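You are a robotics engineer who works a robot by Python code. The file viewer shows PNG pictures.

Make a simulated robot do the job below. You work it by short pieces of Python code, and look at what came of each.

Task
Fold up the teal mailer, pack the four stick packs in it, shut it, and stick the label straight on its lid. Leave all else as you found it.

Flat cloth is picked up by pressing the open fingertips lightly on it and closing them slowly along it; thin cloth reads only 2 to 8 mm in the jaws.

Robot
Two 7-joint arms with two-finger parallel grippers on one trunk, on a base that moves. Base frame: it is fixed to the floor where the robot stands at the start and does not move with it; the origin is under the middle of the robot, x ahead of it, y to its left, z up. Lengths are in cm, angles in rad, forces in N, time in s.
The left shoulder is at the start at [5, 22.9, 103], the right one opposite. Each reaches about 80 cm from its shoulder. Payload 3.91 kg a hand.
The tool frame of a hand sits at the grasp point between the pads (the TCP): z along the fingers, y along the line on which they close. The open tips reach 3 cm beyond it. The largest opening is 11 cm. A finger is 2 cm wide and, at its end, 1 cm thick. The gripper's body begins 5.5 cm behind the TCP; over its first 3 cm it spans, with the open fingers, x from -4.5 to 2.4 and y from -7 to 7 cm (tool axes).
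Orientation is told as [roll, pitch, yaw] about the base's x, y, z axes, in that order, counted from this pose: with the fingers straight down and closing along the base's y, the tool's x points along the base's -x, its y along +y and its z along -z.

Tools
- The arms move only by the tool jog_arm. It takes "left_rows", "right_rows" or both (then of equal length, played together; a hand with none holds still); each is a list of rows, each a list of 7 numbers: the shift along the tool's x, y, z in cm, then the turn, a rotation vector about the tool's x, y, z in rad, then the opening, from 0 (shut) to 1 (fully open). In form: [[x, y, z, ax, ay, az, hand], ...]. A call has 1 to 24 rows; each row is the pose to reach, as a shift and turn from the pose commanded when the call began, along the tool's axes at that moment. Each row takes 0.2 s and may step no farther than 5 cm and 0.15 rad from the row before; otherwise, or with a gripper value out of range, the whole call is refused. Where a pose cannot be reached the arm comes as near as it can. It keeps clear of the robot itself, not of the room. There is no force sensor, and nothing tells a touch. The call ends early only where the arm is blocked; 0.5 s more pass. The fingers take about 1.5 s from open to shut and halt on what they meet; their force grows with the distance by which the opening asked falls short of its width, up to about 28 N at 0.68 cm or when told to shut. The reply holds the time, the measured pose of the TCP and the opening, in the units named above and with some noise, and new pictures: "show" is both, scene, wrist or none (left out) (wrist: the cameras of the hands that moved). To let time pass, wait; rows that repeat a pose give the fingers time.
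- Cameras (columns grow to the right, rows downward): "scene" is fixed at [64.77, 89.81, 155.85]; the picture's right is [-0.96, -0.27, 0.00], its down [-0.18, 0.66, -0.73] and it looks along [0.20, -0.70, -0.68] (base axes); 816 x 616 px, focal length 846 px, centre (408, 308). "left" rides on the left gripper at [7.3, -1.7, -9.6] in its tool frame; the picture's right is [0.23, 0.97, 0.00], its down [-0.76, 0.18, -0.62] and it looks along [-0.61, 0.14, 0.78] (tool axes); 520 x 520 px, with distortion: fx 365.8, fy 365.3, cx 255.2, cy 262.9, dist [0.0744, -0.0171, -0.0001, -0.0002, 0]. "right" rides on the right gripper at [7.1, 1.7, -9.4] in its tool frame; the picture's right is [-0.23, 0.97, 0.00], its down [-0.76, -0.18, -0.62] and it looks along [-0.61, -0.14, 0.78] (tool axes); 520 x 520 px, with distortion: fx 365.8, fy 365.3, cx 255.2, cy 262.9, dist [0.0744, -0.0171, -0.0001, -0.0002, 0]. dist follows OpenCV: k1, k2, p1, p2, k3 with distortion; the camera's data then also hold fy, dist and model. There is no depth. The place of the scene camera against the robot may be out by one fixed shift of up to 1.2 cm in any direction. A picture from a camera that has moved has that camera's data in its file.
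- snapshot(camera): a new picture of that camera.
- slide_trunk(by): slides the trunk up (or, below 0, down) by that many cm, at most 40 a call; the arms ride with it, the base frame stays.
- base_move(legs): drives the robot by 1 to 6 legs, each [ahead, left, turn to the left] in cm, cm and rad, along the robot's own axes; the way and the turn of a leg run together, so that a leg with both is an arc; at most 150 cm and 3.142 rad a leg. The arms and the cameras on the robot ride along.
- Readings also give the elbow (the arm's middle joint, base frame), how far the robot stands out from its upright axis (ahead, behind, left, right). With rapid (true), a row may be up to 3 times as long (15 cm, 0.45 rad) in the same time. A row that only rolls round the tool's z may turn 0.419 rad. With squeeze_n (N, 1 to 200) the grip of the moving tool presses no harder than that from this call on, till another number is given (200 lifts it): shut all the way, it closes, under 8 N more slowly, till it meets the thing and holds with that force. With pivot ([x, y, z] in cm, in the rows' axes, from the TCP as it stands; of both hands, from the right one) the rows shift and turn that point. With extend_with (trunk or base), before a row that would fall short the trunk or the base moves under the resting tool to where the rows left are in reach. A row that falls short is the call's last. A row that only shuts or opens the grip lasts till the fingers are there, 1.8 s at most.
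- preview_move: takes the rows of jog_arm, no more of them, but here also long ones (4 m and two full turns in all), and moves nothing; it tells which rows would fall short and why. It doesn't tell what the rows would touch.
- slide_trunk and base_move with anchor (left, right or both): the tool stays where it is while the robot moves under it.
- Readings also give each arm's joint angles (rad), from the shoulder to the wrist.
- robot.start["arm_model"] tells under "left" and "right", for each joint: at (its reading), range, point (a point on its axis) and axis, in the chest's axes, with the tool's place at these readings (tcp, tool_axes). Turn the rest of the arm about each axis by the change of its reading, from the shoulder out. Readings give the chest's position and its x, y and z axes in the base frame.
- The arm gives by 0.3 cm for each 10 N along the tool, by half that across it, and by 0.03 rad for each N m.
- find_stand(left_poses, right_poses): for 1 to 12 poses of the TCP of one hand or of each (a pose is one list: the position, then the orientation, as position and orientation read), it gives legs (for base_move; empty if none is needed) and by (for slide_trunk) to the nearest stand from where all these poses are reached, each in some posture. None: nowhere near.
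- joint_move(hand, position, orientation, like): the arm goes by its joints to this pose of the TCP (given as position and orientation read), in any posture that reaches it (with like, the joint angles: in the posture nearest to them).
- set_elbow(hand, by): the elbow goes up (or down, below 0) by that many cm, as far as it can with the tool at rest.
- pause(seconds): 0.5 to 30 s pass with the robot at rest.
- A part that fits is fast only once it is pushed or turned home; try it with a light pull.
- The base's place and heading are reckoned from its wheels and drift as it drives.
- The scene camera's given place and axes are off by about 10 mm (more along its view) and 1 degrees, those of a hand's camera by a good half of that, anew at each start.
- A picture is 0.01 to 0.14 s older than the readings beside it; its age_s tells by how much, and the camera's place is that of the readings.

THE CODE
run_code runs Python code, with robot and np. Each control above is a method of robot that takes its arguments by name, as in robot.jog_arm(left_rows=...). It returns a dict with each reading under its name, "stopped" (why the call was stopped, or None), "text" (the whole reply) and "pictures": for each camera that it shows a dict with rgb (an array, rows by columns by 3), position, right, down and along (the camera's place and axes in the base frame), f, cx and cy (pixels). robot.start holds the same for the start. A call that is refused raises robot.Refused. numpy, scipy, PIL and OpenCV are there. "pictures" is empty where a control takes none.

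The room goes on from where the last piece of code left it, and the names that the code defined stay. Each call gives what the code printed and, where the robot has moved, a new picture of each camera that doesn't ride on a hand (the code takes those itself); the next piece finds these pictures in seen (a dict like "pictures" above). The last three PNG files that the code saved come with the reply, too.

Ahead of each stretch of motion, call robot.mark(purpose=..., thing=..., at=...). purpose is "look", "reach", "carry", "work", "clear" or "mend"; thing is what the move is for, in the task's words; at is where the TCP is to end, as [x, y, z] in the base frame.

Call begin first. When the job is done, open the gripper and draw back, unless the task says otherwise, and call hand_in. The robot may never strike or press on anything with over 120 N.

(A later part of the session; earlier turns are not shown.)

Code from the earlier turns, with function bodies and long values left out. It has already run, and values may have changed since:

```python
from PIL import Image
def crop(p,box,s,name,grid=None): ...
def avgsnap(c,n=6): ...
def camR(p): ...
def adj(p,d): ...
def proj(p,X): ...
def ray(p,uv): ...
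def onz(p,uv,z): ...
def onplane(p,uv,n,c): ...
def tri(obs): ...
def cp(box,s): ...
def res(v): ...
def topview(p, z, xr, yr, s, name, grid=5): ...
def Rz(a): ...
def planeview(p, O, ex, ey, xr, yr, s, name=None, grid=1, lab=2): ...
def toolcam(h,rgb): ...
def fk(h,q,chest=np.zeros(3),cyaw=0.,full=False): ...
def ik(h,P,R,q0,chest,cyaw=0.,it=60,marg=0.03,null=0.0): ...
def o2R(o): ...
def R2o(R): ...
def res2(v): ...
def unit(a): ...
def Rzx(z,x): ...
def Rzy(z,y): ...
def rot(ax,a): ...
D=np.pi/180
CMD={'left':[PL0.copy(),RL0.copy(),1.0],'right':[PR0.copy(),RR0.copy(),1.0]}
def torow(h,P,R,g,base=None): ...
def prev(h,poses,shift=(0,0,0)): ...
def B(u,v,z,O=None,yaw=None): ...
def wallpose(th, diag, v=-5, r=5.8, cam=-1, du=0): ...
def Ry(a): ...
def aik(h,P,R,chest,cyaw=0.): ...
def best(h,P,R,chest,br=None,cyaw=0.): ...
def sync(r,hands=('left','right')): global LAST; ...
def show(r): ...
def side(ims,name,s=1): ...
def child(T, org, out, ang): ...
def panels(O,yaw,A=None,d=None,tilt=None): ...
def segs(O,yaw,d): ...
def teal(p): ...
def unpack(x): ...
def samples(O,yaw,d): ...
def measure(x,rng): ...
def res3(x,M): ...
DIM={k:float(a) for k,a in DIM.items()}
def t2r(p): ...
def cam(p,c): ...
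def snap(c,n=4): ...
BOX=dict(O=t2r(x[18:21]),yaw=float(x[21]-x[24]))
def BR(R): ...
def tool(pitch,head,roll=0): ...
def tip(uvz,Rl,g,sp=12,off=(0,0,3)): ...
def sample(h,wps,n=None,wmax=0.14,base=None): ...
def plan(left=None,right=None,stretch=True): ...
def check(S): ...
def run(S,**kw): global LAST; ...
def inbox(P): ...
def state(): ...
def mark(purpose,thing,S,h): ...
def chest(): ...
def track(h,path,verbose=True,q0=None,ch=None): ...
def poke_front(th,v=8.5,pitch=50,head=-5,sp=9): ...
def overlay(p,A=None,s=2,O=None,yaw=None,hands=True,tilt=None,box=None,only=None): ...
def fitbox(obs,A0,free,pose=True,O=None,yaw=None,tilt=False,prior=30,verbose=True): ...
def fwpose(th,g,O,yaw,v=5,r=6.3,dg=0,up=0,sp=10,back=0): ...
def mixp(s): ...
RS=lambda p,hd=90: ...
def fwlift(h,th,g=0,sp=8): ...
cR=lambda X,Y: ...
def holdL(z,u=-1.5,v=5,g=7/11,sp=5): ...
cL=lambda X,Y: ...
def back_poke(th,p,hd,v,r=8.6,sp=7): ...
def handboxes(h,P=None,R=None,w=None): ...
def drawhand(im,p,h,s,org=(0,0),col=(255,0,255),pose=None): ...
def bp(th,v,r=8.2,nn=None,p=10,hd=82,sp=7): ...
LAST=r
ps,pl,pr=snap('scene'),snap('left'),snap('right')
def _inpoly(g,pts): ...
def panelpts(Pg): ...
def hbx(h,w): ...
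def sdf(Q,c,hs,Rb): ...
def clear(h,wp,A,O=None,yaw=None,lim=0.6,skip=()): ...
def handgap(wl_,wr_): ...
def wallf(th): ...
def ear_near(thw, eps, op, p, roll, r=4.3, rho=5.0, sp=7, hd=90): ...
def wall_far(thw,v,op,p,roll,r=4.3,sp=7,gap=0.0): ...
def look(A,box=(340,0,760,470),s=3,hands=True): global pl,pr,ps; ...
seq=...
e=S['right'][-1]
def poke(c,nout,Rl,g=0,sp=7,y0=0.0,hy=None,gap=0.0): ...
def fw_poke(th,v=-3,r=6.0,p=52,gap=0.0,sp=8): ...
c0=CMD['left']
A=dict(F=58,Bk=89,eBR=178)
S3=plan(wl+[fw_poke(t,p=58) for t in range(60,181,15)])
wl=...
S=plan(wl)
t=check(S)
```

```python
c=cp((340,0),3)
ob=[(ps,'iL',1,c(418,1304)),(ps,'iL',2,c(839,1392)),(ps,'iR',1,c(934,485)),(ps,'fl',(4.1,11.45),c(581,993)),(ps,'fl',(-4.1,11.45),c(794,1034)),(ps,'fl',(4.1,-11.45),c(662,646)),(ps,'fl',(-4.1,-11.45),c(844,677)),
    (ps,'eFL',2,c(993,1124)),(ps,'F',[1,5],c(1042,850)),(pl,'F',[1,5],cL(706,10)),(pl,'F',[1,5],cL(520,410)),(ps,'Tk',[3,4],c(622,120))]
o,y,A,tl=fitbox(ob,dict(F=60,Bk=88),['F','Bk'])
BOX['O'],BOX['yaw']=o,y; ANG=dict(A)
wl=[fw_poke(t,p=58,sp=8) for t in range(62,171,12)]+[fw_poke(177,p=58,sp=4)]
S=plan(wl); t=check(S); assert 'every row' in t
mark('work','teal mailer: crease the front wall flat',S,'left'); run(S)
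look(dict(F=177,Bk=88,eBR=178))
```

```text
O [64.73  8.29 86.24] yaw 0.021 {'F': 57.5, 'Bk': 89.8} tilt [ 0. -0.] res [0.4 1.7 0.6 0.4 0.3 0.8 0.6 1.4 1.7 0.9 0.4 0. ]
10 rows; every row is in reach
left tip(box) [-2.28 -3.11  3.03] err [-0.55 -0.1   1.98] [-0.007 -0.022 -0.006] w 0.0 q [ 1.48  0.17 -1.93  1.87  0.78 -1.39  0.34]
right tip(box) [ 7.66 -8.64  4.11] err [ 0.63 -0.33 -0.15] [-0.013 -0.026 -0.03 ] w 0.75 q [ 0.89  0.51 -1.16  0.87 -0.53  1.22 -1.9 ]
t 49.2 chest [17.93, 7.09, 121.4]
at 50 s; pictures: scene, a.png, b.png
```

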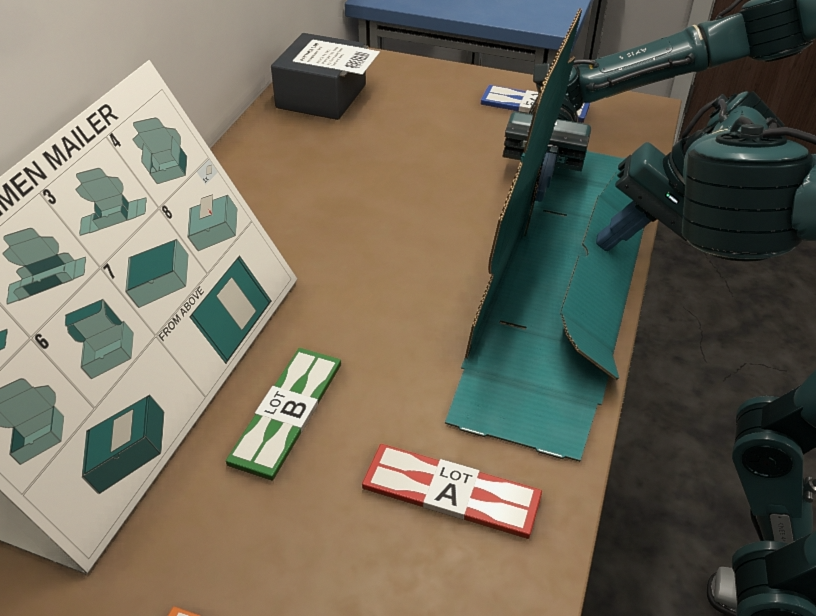

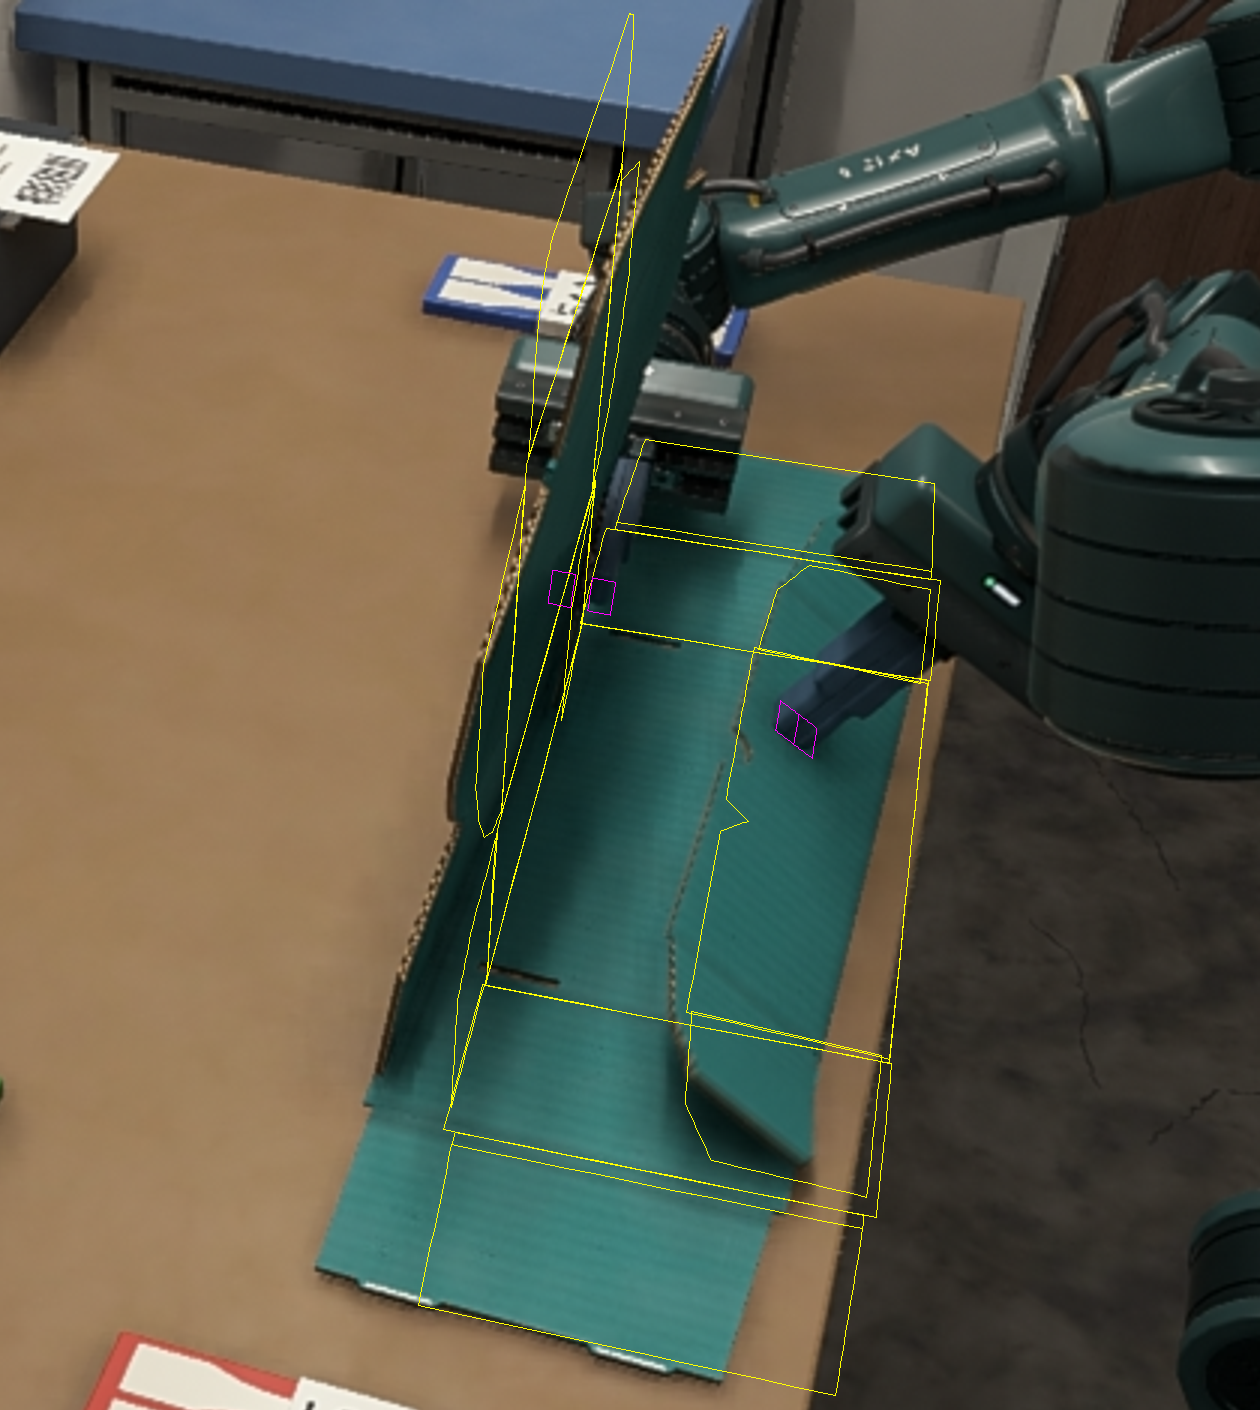

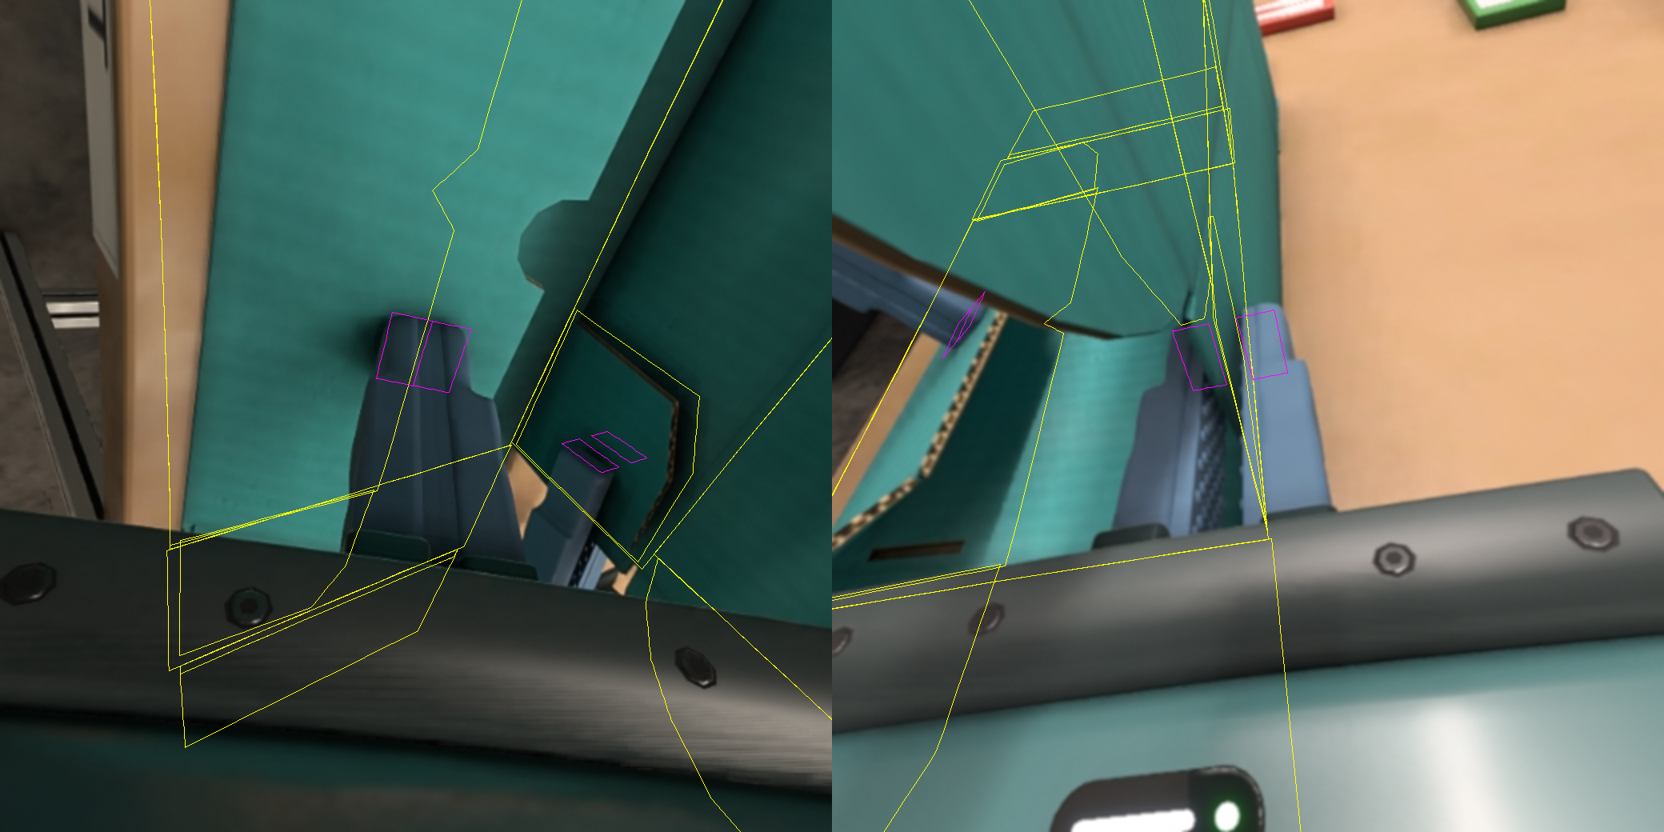

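```python
psF,plF=ps,pl
ob=[(ps,'iL',1,c(316,1267)),(ps,'iL',2,c(722,1378)),(ps,'fl',(4.1,11.45),c(520,975)),(ps,'fl',(4.1,-11.45),c(645,639)),(ps,'oL',1,c(365,1104)),
    (ps,'eFL',2,c(690,1068)),(ps,'eFL',1,c(806,1160)),(ps,'F',1,c(670,925)),(ps,'F',2,c(722,764)),(pl,'F',[1,5],cL(686,5)),(pl,'F',[1,5],cL(500,385)),(ps,'Tk',[3,4],c(685,120))]
o,y,A,tl=fitbox(ob,dict(F=140,Bk=92),['F','Bk','eFL'],tilt=False)
BOX['O'],BOX['yaw']=o,y; ANG=dict(A)
P=np.array(LAST['left_position']); R=CMD['left'][1]; vv=float(inbox(P+3*R[:,2])[1]); print(vv)
wl=[(P+[-0.2,0,0.2],R,0,6)]+[fw_poke(t,v=vv,r=5.2,p=58,gap=0.3,sp=8) for t in (135,120,105,90,75)]+[fw_poke(62,v=vv+2,r=5.5,p=58,gap=0.8,sp=8)]
S=plan(wl); t=check(S); assert 'every row' in t
mark('clear','teal mailer: front wall',S,'left'); run(S)
look(dict(F=68,Bk=88,eBR=178))
```

```text
O [66.21  8.21 86.24] yaw -0.060 {'F': 149.4, 'Bk': 96.5, 'eFL': -13.6} tilt [0. 0.] res [0.7 0.8 1.  1.5 2.2 1.4 2.7 4.9 0.6 0.7 0.4 0. ]
-3.27919565031837
9 rows; every row is in reach
left tip(box) [-12.04  -1.27   3.91] err [ 0.1   0.01 -0.05] [ 0.001 -0.001 -0.006] w 0.0 q [ 1.5   0.22 -1.98  2.2   0.74 -1.52  0.5 ]
right tip(box) [ 6.41 -7.64  4.28] err [ 0.31  0.06 -0.02] [-0.002  0.002 -0.003] w 0.64 q [ 0.89  0.5  -1.16  0.87 -0.52  1.24 -1.88]
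t 54.5 chest [18.26, 6.96, 121.44]
at 55 s; pictures: scene, a.png, b.png
```

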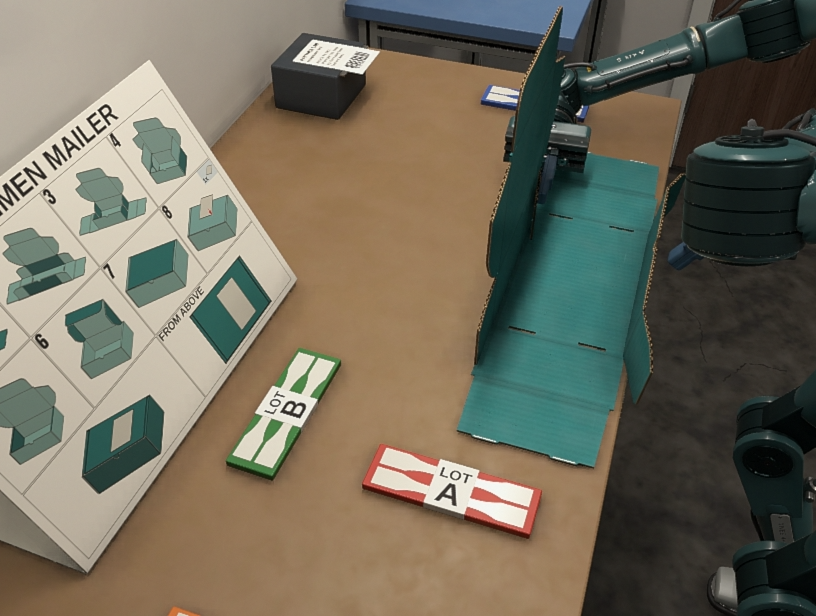

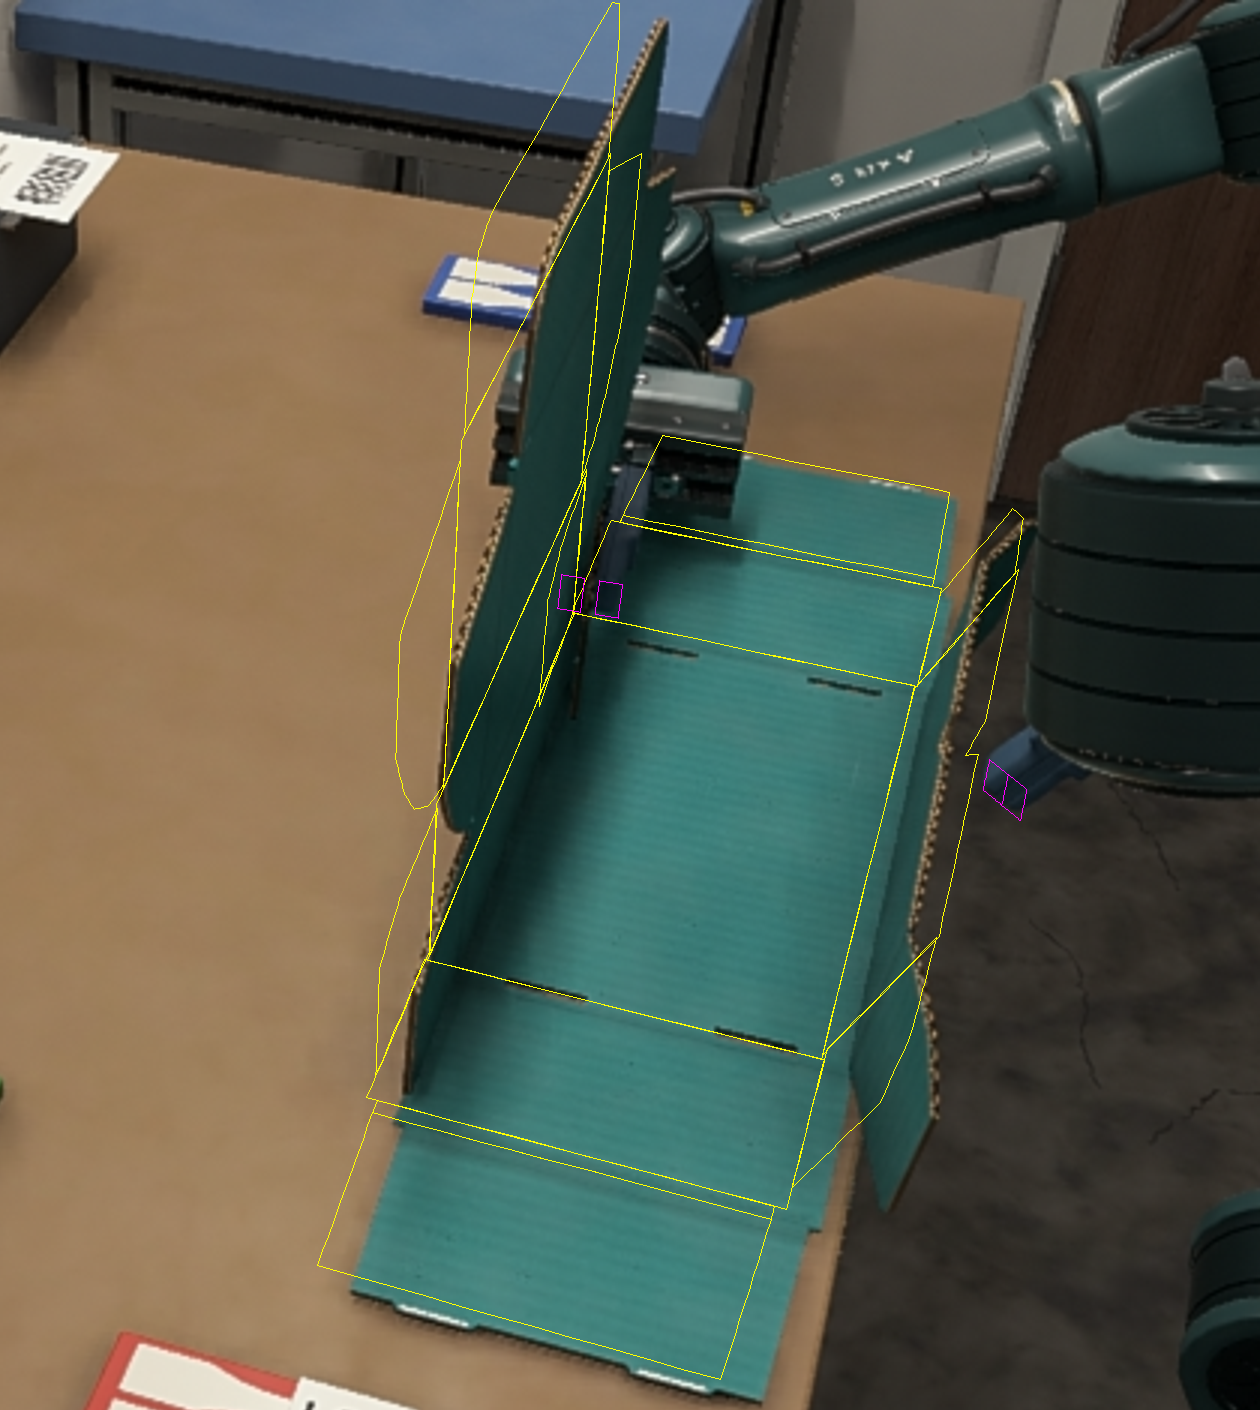

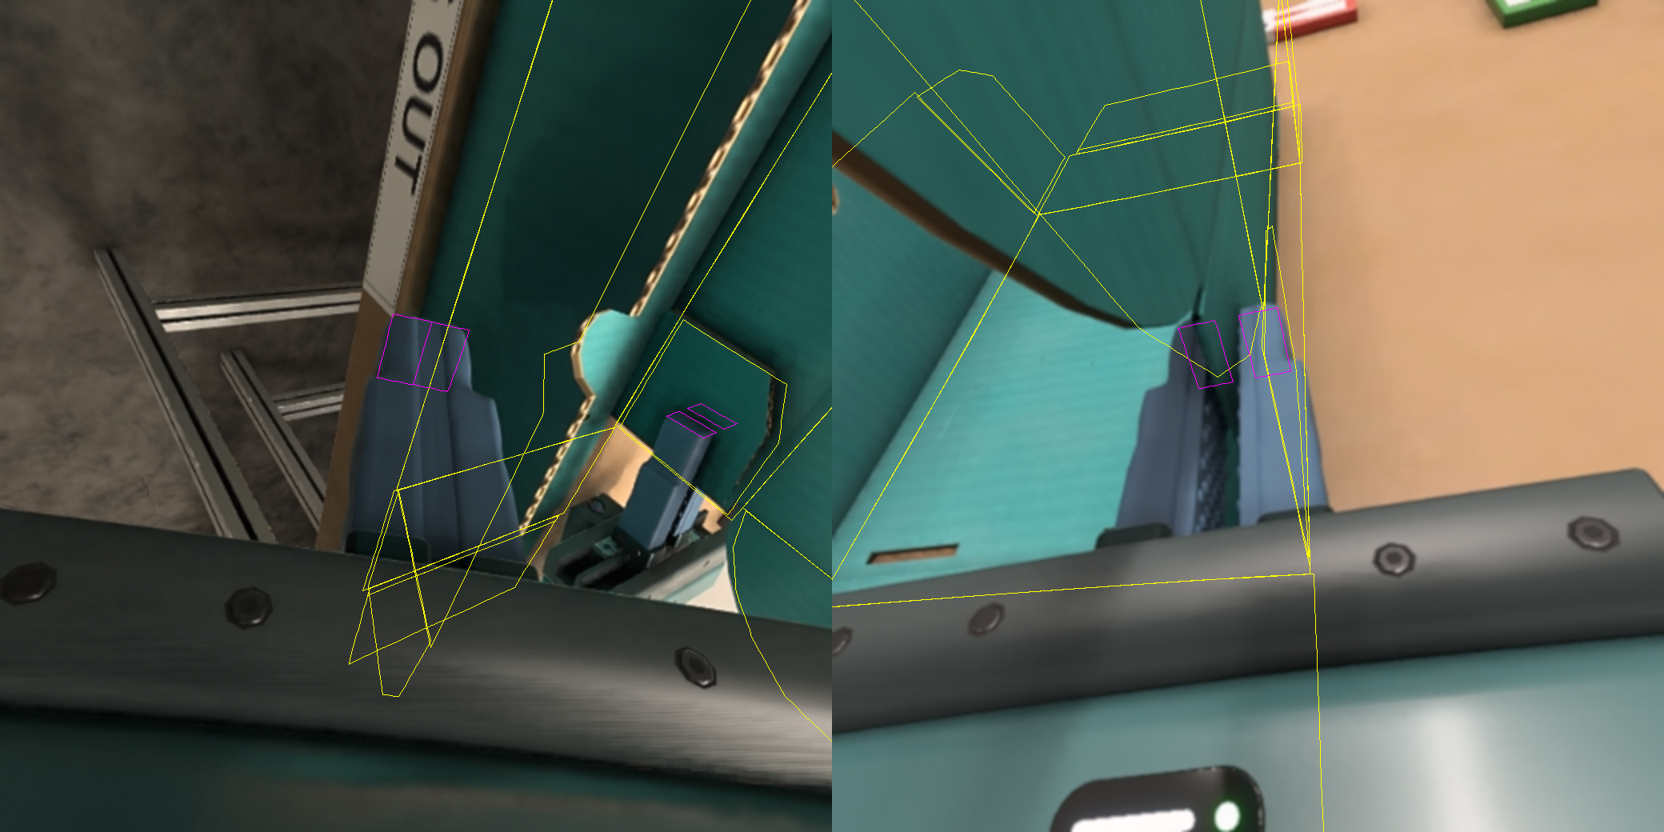

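```python
ob=[(ps,'iL',1,c(350,1290)),(ps,'iL',2,c(764,1399)),(ps,'iR',1,c(956,499)),(ps,'fl',(-4.1,11.45),c(755,1038)),(ps,'fl',(4.1,-11.45),c(663,649)),(ps,'fl',(-4.1,-11.45),c(844,686)),(ps,'oL',2,c(822,1230)),
    (ps,'eFL',2,c(930,1118)),(ps,'eFL',1,c(886,1208)),(ps,'F',1,c(908,935)),(ps,'F',[1,5],c(925,820)),(pl,'F',[1,5],cL(808,5)),(pl,'F',[1,5],cL(540,510)),(ps,'Tk',[3,4],c(622,120)),(ps,'F',5,c(976,578))]
o,y,A,tl=fitbox(ob,dict(F=80,Bk=90,eFL=-15),['F','Bk','eFL'],tilt=False)
BOX['O'],BOX['yaw']=o,y; ANG=dict(A); state()
A2=dict(A,eFR=A['eFL'],eBR=178)
side([overlay(ps,A2,s=5,box=(560,140,720,440),hands=False),Image.fromarray(ps['rgb']).crop((560,140,720,440)).resize((800,1500),Image.BICUBIC)],'a.png')
crop(psF,(520,140,680,440),5,'b.png')
```

```text
O [65.34  8.84 86.24] yaw -0.041 {'F': 83.7, 'Bk': 91.0, 'eFL': -16.8} tilt [ 0. -0.] res [0.7 1.5 0.2 1.  0.7 0.3 0.9 1.3 3.1 3.2 3.1 5.2 0.7 0.  7.6]
left tip(box) [-11.17  -1.64   3.91] err [ 0.1   0.01 -0.05] [ 0.001 -0.001 -0.006] w 0.0 q [ 1.5   0.22 -1.98  2.2   0.74 -1.52  0.5 ]
right tip(box) [ 7.16 -8.36  4.28] err [ 0.31  0.06 -0.02] [-0.002  0.002 -0.003] w 0.64 q [ 0.89  0.5  -1.16  0.87 -0.52  1.24 -1.88]
t 54.5 chest [18.26, 6.96, 121.44]
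at 55 s; pictures: a.png, b.png
```

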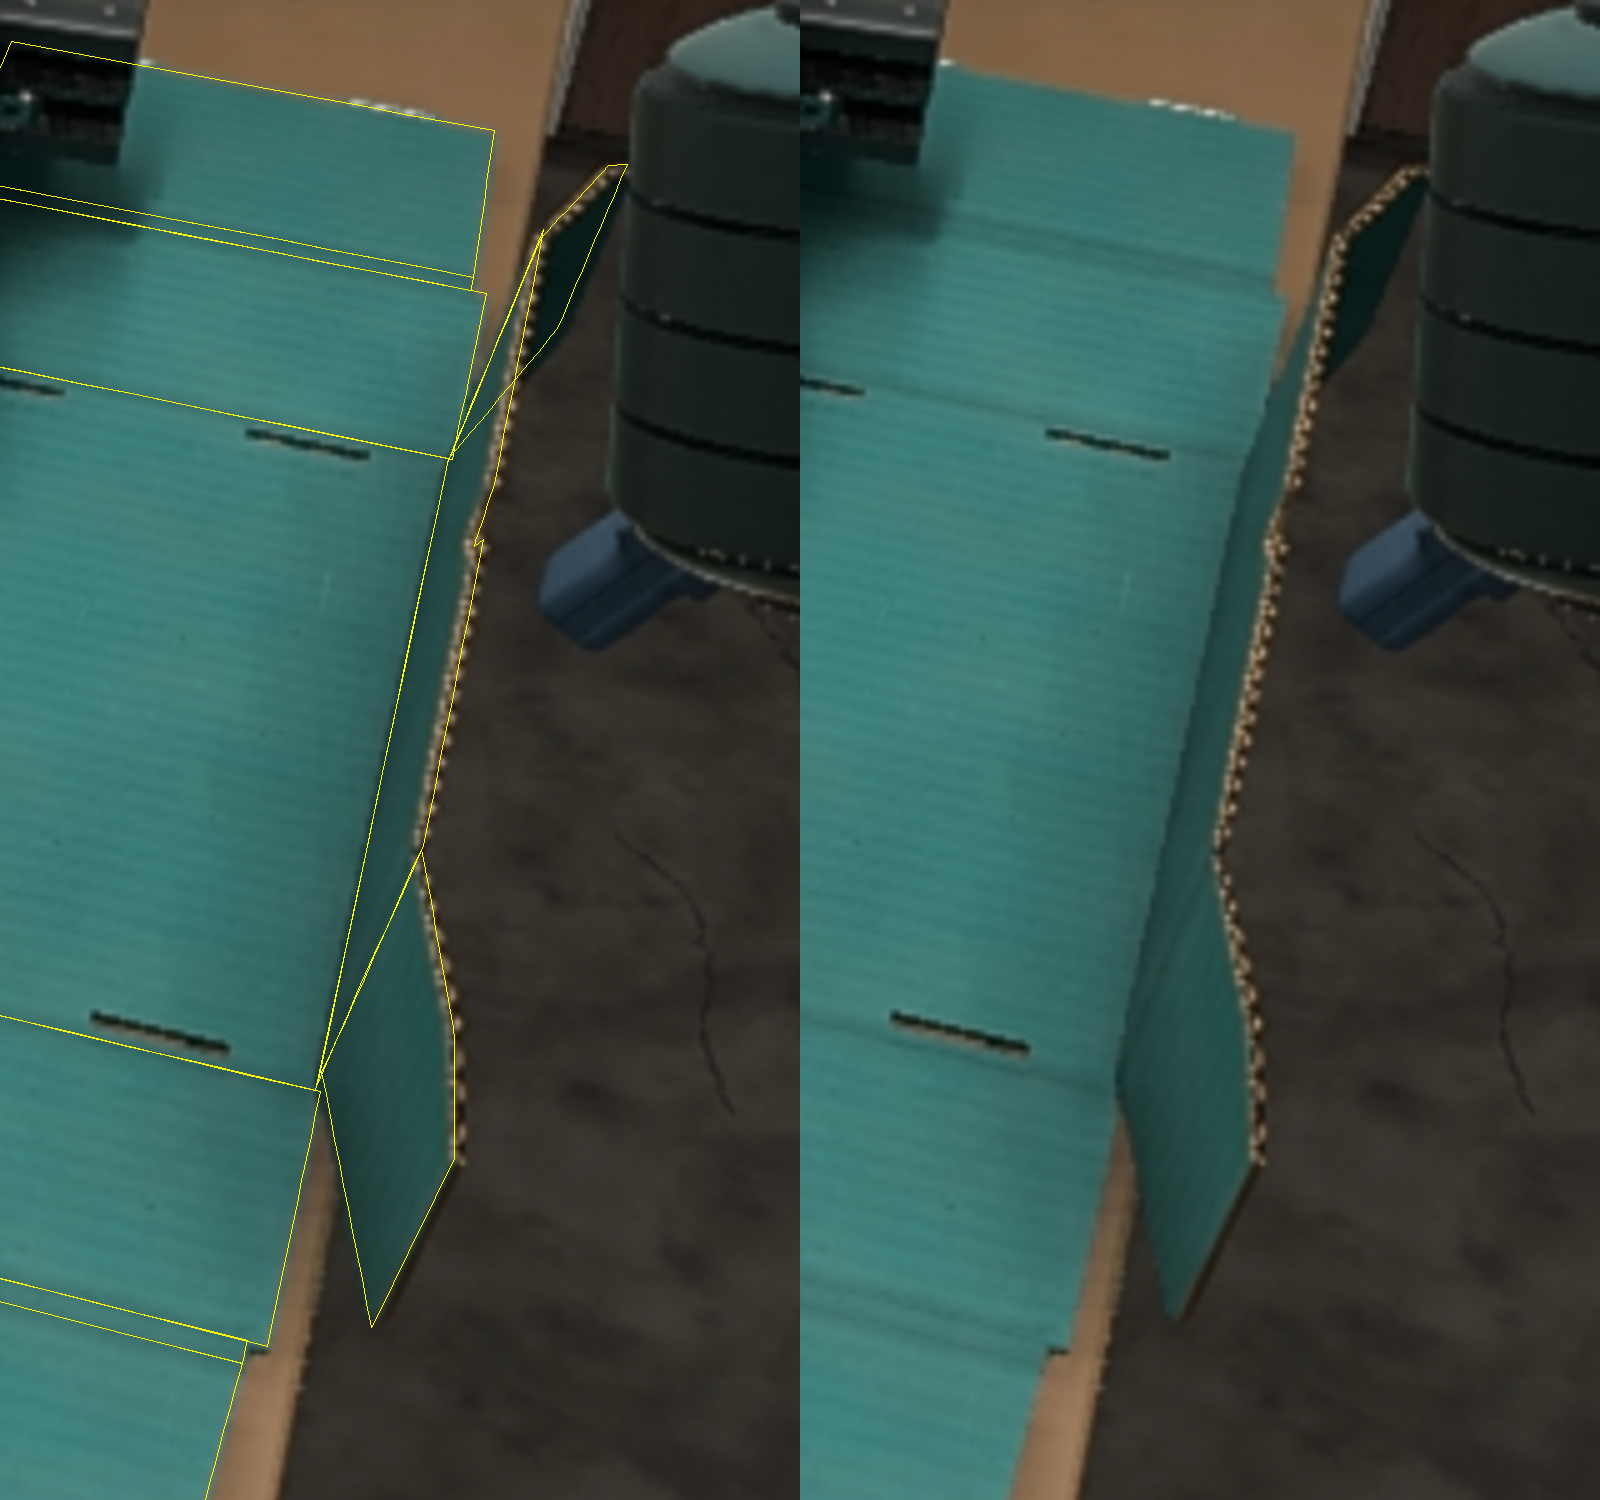

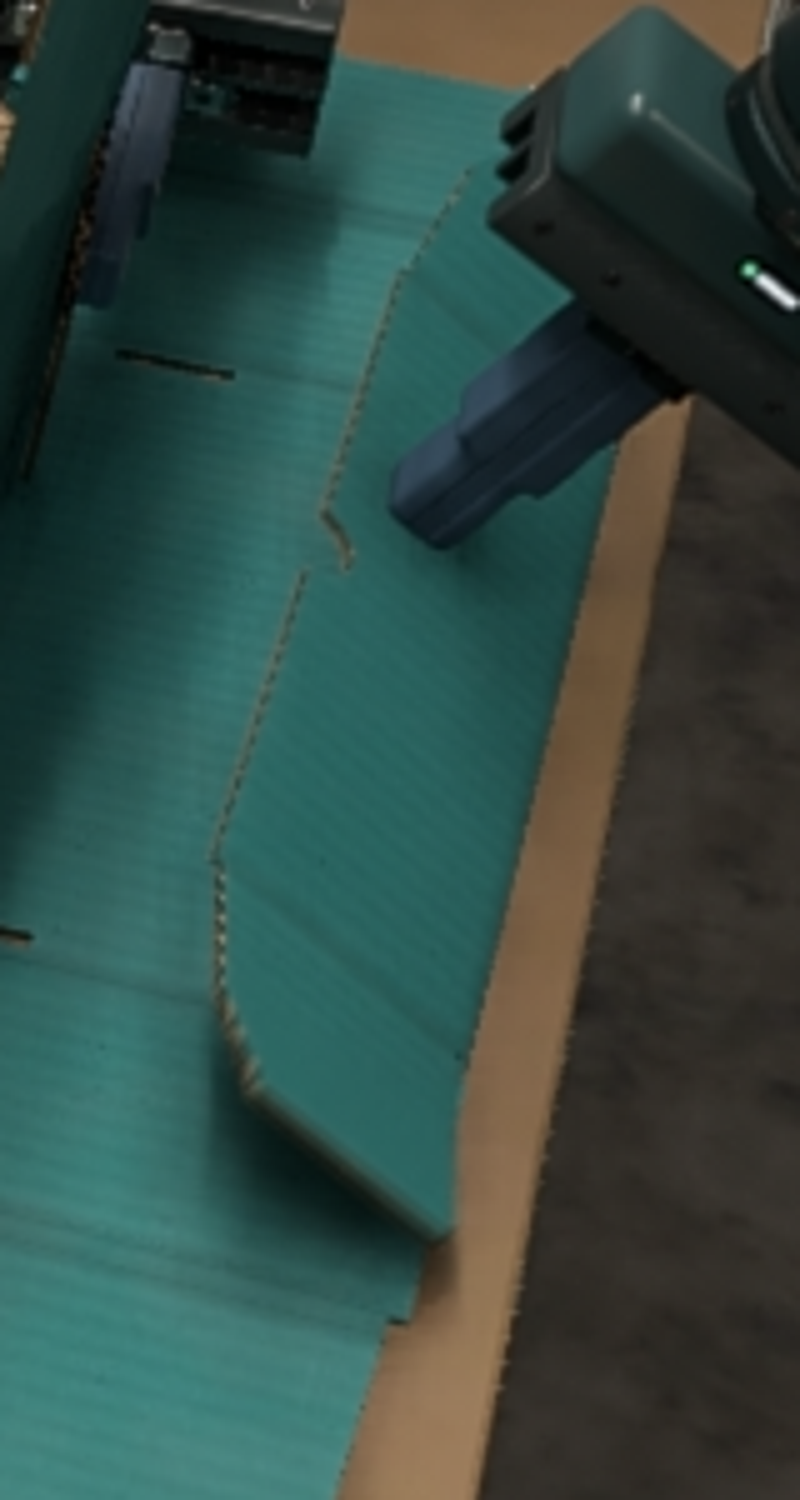

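```python
def ear_poke(which,eps,thw,p,hd,roll,r=2.0,rho=5.4,gap=0.0,sp=8):
    s=1 if which[1]=='L' else -1; f=-1 if which[0]=='F' else 1; t=thw*D; e=eps*D
    w=np.array([f*np.cos(t),0,np.sin(t)]); n=np.array([-f*np.sin(t),0,np.cos(t)]); vv=np.array([0,s,0.])
    d_=vv*np.cos(e)+n*np.sin(e); out=vv*np.sin(e)-n*np.cos(e)
    return poke(np.array([f*DIM['a'],s*DIM['eh'],0])+w*r+d_*rho+0.28*out,out,tool(p,hd,roll),0,sp,gap=gap)
A=dict(F=83.7,Bk=91,eFL=-17,eFR=-17,eBR=178)
app=[tip((-13.5,7,4),tool(62,-35,15),0,16),tip((-13.5,14.5,3),tool(50,-65,-55),0,14)]
fl=[(e,ear_poke('FL',e,84,p,hd,-90 if e>-10 else -80,gap=g)) for e,p,hd,g in ((-17,42,-75,0.8),(10,40,-80,0),(35,40,-85,0),(60,40,-90,0),(85,40,-90,0),(110,40,-92,0),(135,40,-96,0),(150,40,-98,0),(165,40,-100,0))]
S=plan(app+[fl[0][1]])
for s_ in S['left']: print(inbox(s_[0]+3*s_[1][:,2]).round(1),clear('left',s_,A))
for e,wp in fl: print(e,inbox(wp[0]+3*wp[1][:,2]).round(1),clear('left',wp,dict(A,eFL=e)))
S=plan(app+[f[1] for f in fl]); check(S); track('left',S['left'])
bl=[(e,ear_poke('BL',e,90,p,hd,-90,gap=g)) for e,p,hd,g in ((0,38,-90,0.8),(25,38,-88,0),(50,38,-86,0),(75,40,-84,0),(100,42,-80,0),(125,44,-70,0),(145,46,-62,0),(165,48,-55,0))]
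for e,wp in bl: print(e,inbox(wp[0]+3*wp[1][:,2]).round(1),clear('left',wp,dict(A,eFL=90,eBL=e)))
```

```text
[-11.7  -0.2   3.9] 
[-12.    1.2   3.9] 
[-12.4   2.6   3.9] 
[-12.8   4.    3.9] 
[-13.1   5.4   3.9] 
[-13.5   6.8   4. ] 
[-13.5   8.    3.8] 
[-13.6   9.2   3.6] 
[-13.6  10.4   3.5] 
[-13.6  11.6   3.3] 
[-13.6  12.8   3.2] 
[-13.5  14.    3. ] 
[-13.1  14.9   2.7] 
[-12.3  15.6   2.2] 
[-11.6  16.3   1.7] fin-/eFL 0.6, fin+/eFL 0.6
-17 [-11.6  16.3   1.7] fin-/eFL 0.6, fin+/eFL 0.6
10 [-8.4 17.4  2. ] tip-/eFL 0.0, fin-/eFL 0.3, tip+/eFL 0.3
35 [-6.  17.1  2.2] tip-/eFL 0.1, tip+/eFL 0.4
60 [-3.9 15.6  2.5] tip-/eFL -0.0, tip+/eFL 0.6
85 [-2.6 13.1  2.6] tip-/eFL -0.0, tip+/eFL 0.6
110 [-2.5 10.9  2.6] tip-/eFL 0.0, tip+/eFL 0.5
135 [-3.2  8.9  2.5] tip-/eFL -0.0, tip+/eFL 0.4
150 [-4.1  7.8  2.4] tip-/eFL 0.1, tip+/eFL 0.4
165 [-5.2  6.9  2.3] tip-/eFL 0.0, tip+/eFL 0.2
27 rows; every row is in reach
left min margin 0.08 at row 6/27 [ 1.41  0.82 -1.94  2.43  0.66 -1.13  0.9 ] max step 0.26 end [ 1.3   0.84 -1.79  1.62  2.34 -0.84  0.06] psi 1.7
0 [ 9.8 17.2  2. ] 
25 [ 6.7 17.3  2. ] tip-/eBL 0.1, tip+/eBL 0.3
50 [ 4.4 16.3  2. ] tip-/eBL 0.1, tip+/eBL 0.4
75 [ 2.8 14.3  2.1] tip-/eBL -0.0, tip+/eBL 0.6
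100 [ 2.2 11.7  2.1] tip-/eBL -0.0, tip+/eBL 0.6
125 [2.6 9.6 2.1] tip-/eBL 0.0, tip+/eBL 0.6
145 [3.6 8.1 2.1] tip-/eBL 0.1, tip+/eBL 0.5
165 [4.9 6.9 2.1] rail/eFL -0.2, tip-/eBL 0.0, tip+/eBL 0.5
at 55 s; pictures: scene
```

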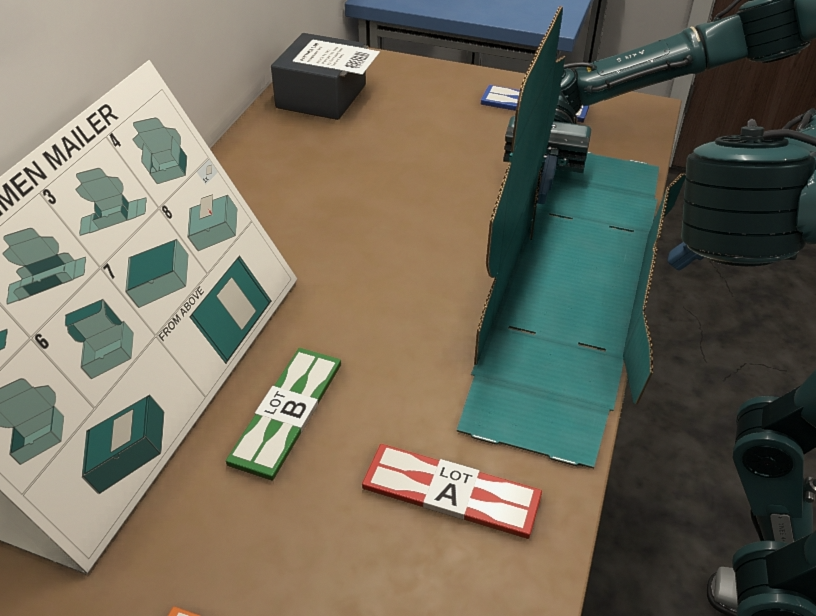

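```python
S=plan(app+[fl[0][1]]); t=check(S); assert 'every row' in t
mark('reach','teal mailer: left front ear',S,'left'); run(S)
S=plan([f[1] for f in fl[1:]]); t=check(S); assert 'every row' in t
mark('work','teal mailer: fold the left front ear',S,'left'); run(S)
look(dict(A,eFL=165))
```

```text
15 rows; every row is in reach
left tip(box) [-11.59  16.5    1.62] err [ 0.    0.17 -0.03] [ 0.001  0.002 -0.   ] w 0.0 q [ 1.17  1.32 -1.78  2.04  2.08 -0.5   0.18]
right tip(box) [ 7.16 -8.37  4.28] err [ 0.31  0.05 -0.02] [-0.001  0.003 -0.004] w 0.65 q [ 0.89  0.5  -1.16  0.87 -0.52  1.24 -1.88]
t 57.9 chest [18.26, 6.96, 121.47]
12 rows; every row is in reach
left tip(box) [-5.31  7.08  2.38] err [-0.07  0.15  0.06] [-0.001 -0.004 -0.002] w 0.0 q [ 1.24  0.84 -1.72  1.62  2.28 -0.86  0.08]
right tip(box) [ 7.11 -8.35  4.29] err [ 0.27  0.07 -0.02] [0.002 0.003 0.002] w 0.65 q [ 0.89  0.49 -1.16  0.86 -0.52  1.25 -1.88]
t 60.7 chest [18.29, 6.98, 121.69]
at 61 s; pictures: scene, a.png, b.png
```

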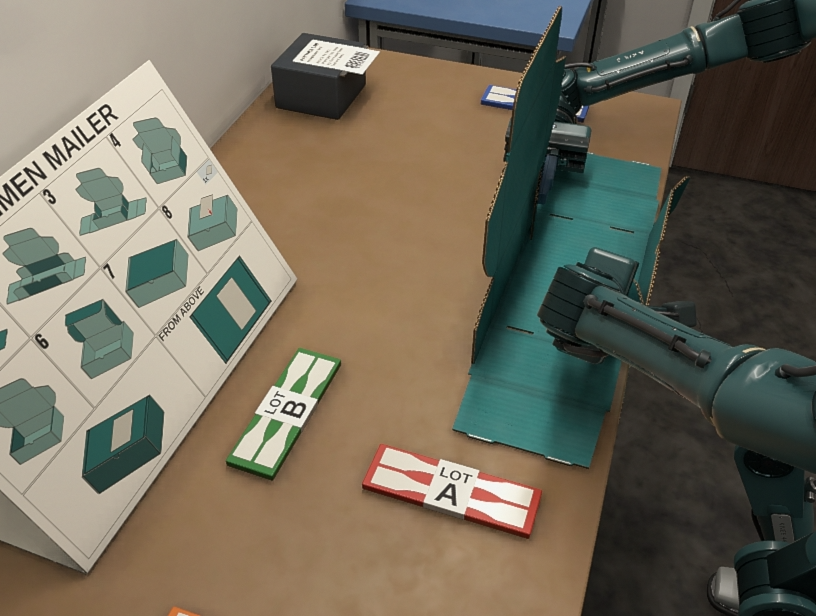

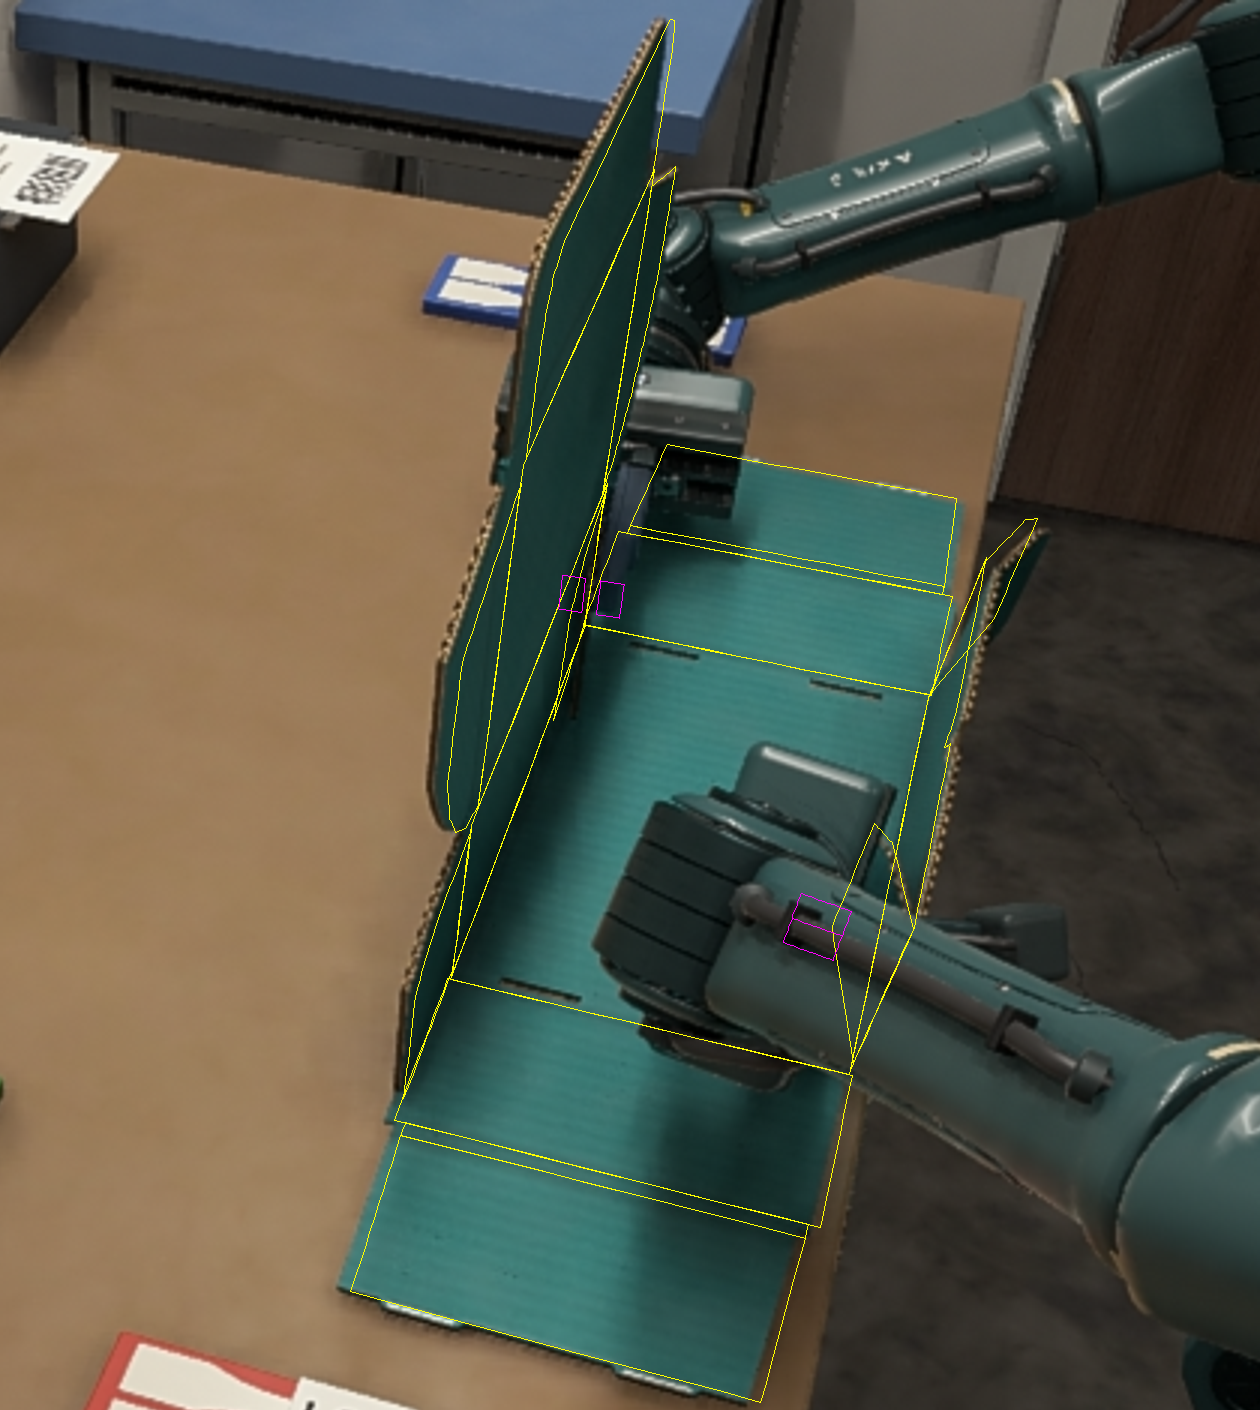

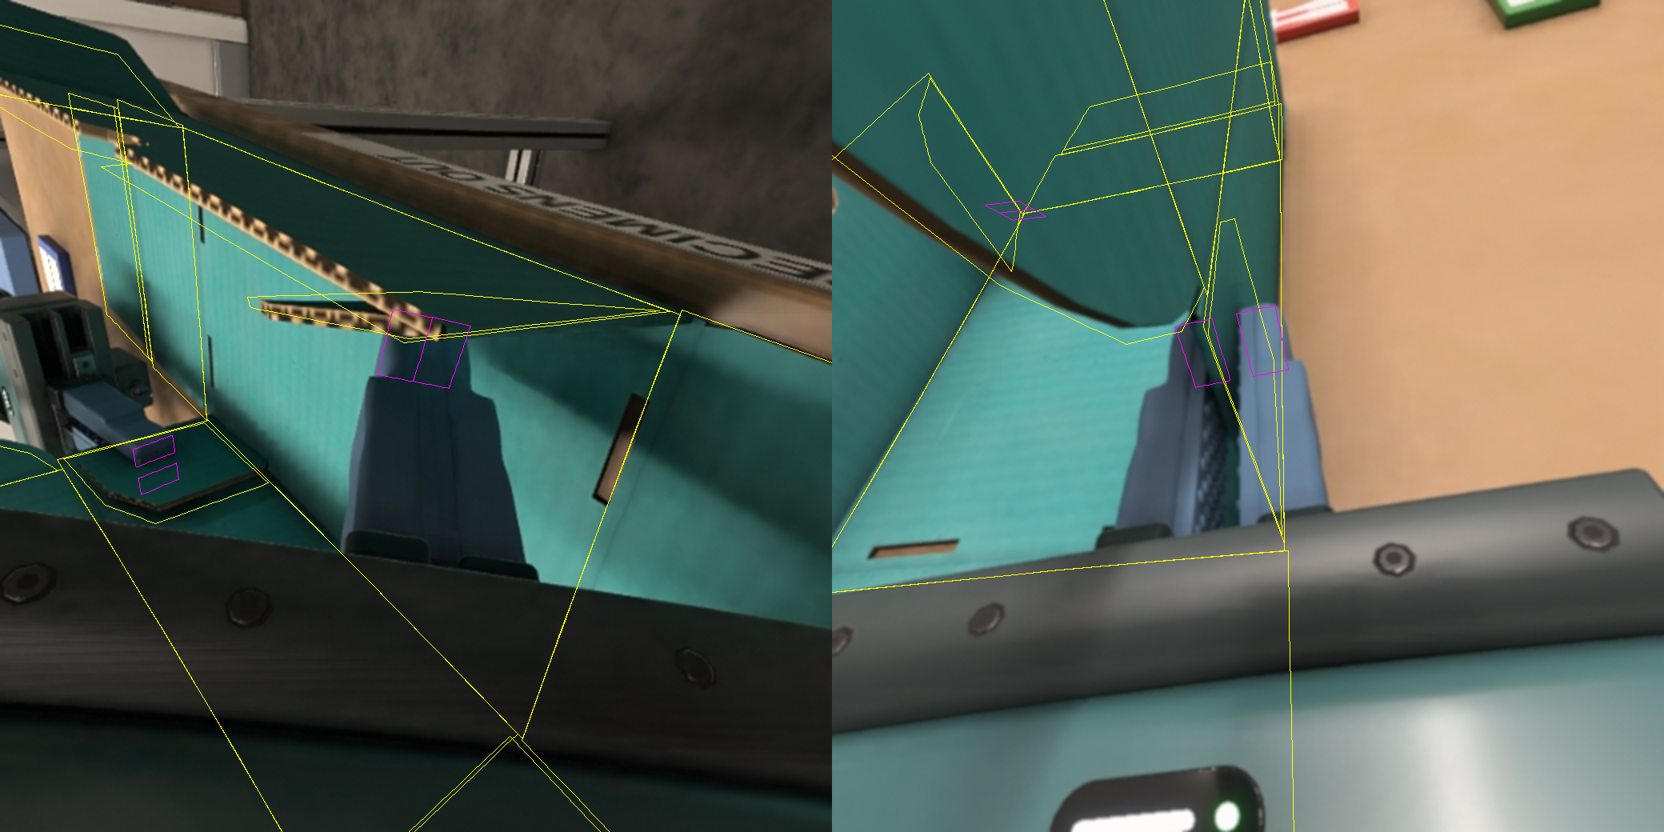

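```python
wl=[ear_poke('FL',e,84,40,hd,-90,gap=g,sp=10) for e,hd,g in ((140,-97,0.1),(115,-93,0.2),(90,-90,0.3),(68,-90,0.6))]+[tip((0,19.5,2.4),tool(39,-90,-90),0,14),tip((5,21.3,2.2),tool(38,-90,-90),0,14),tip((10,21,2.2),tool(38,-90,-90),0,12),ear_poke('BL',0,90,38,-90,-90,gap=1.3,r=2.3,sp=9)]
S=plan(wl); t=check(S); assert 'every row' in t
for s_ in S['left'][5:]: print(inbox(s_[0]+3*s_[1][:,2]).round(1),clear('left',s_,dict(A,eFL=80)))
mark('reach','teal mailer: left back ear',S,'left'); run(S)
look(dict(A,eFL=90))
```

```text
13 rows; every row is in reach
[-1.5 17.8  2.4] 
[ 0.4 19.7  2.4] 
[ 3.  20.6  2.3] 
[ 5.6 21.3  2.2] 
[ 8.  21.1  2.2] 
[10.  20.8  2.2] 
[10.1 19.   2.3] 
[10.3 17.2  2.3] 
left tip(box) [10.51 17.21  2.3 ] err [ 0.23 -0.02 -0.05] [ 0.003 -0.001 -0.002] w 0.0 q [ 1.22  0.56 -1.53  0.69  2.44 -1.3  -0.21]
right tip(box) [ 7.16 -8.36  4.29] err [ 0.31  0.06 -0.02] [ 0.001  0.003 -0.004] w 0.65 q [ 0.89  0.5  -1.16  0.87 -0.52  1.24 -1.88]
t 63.8 chest [18.31, 6.96, 121.48]
at 64 s; pictures: scene, a.png, b.png
```

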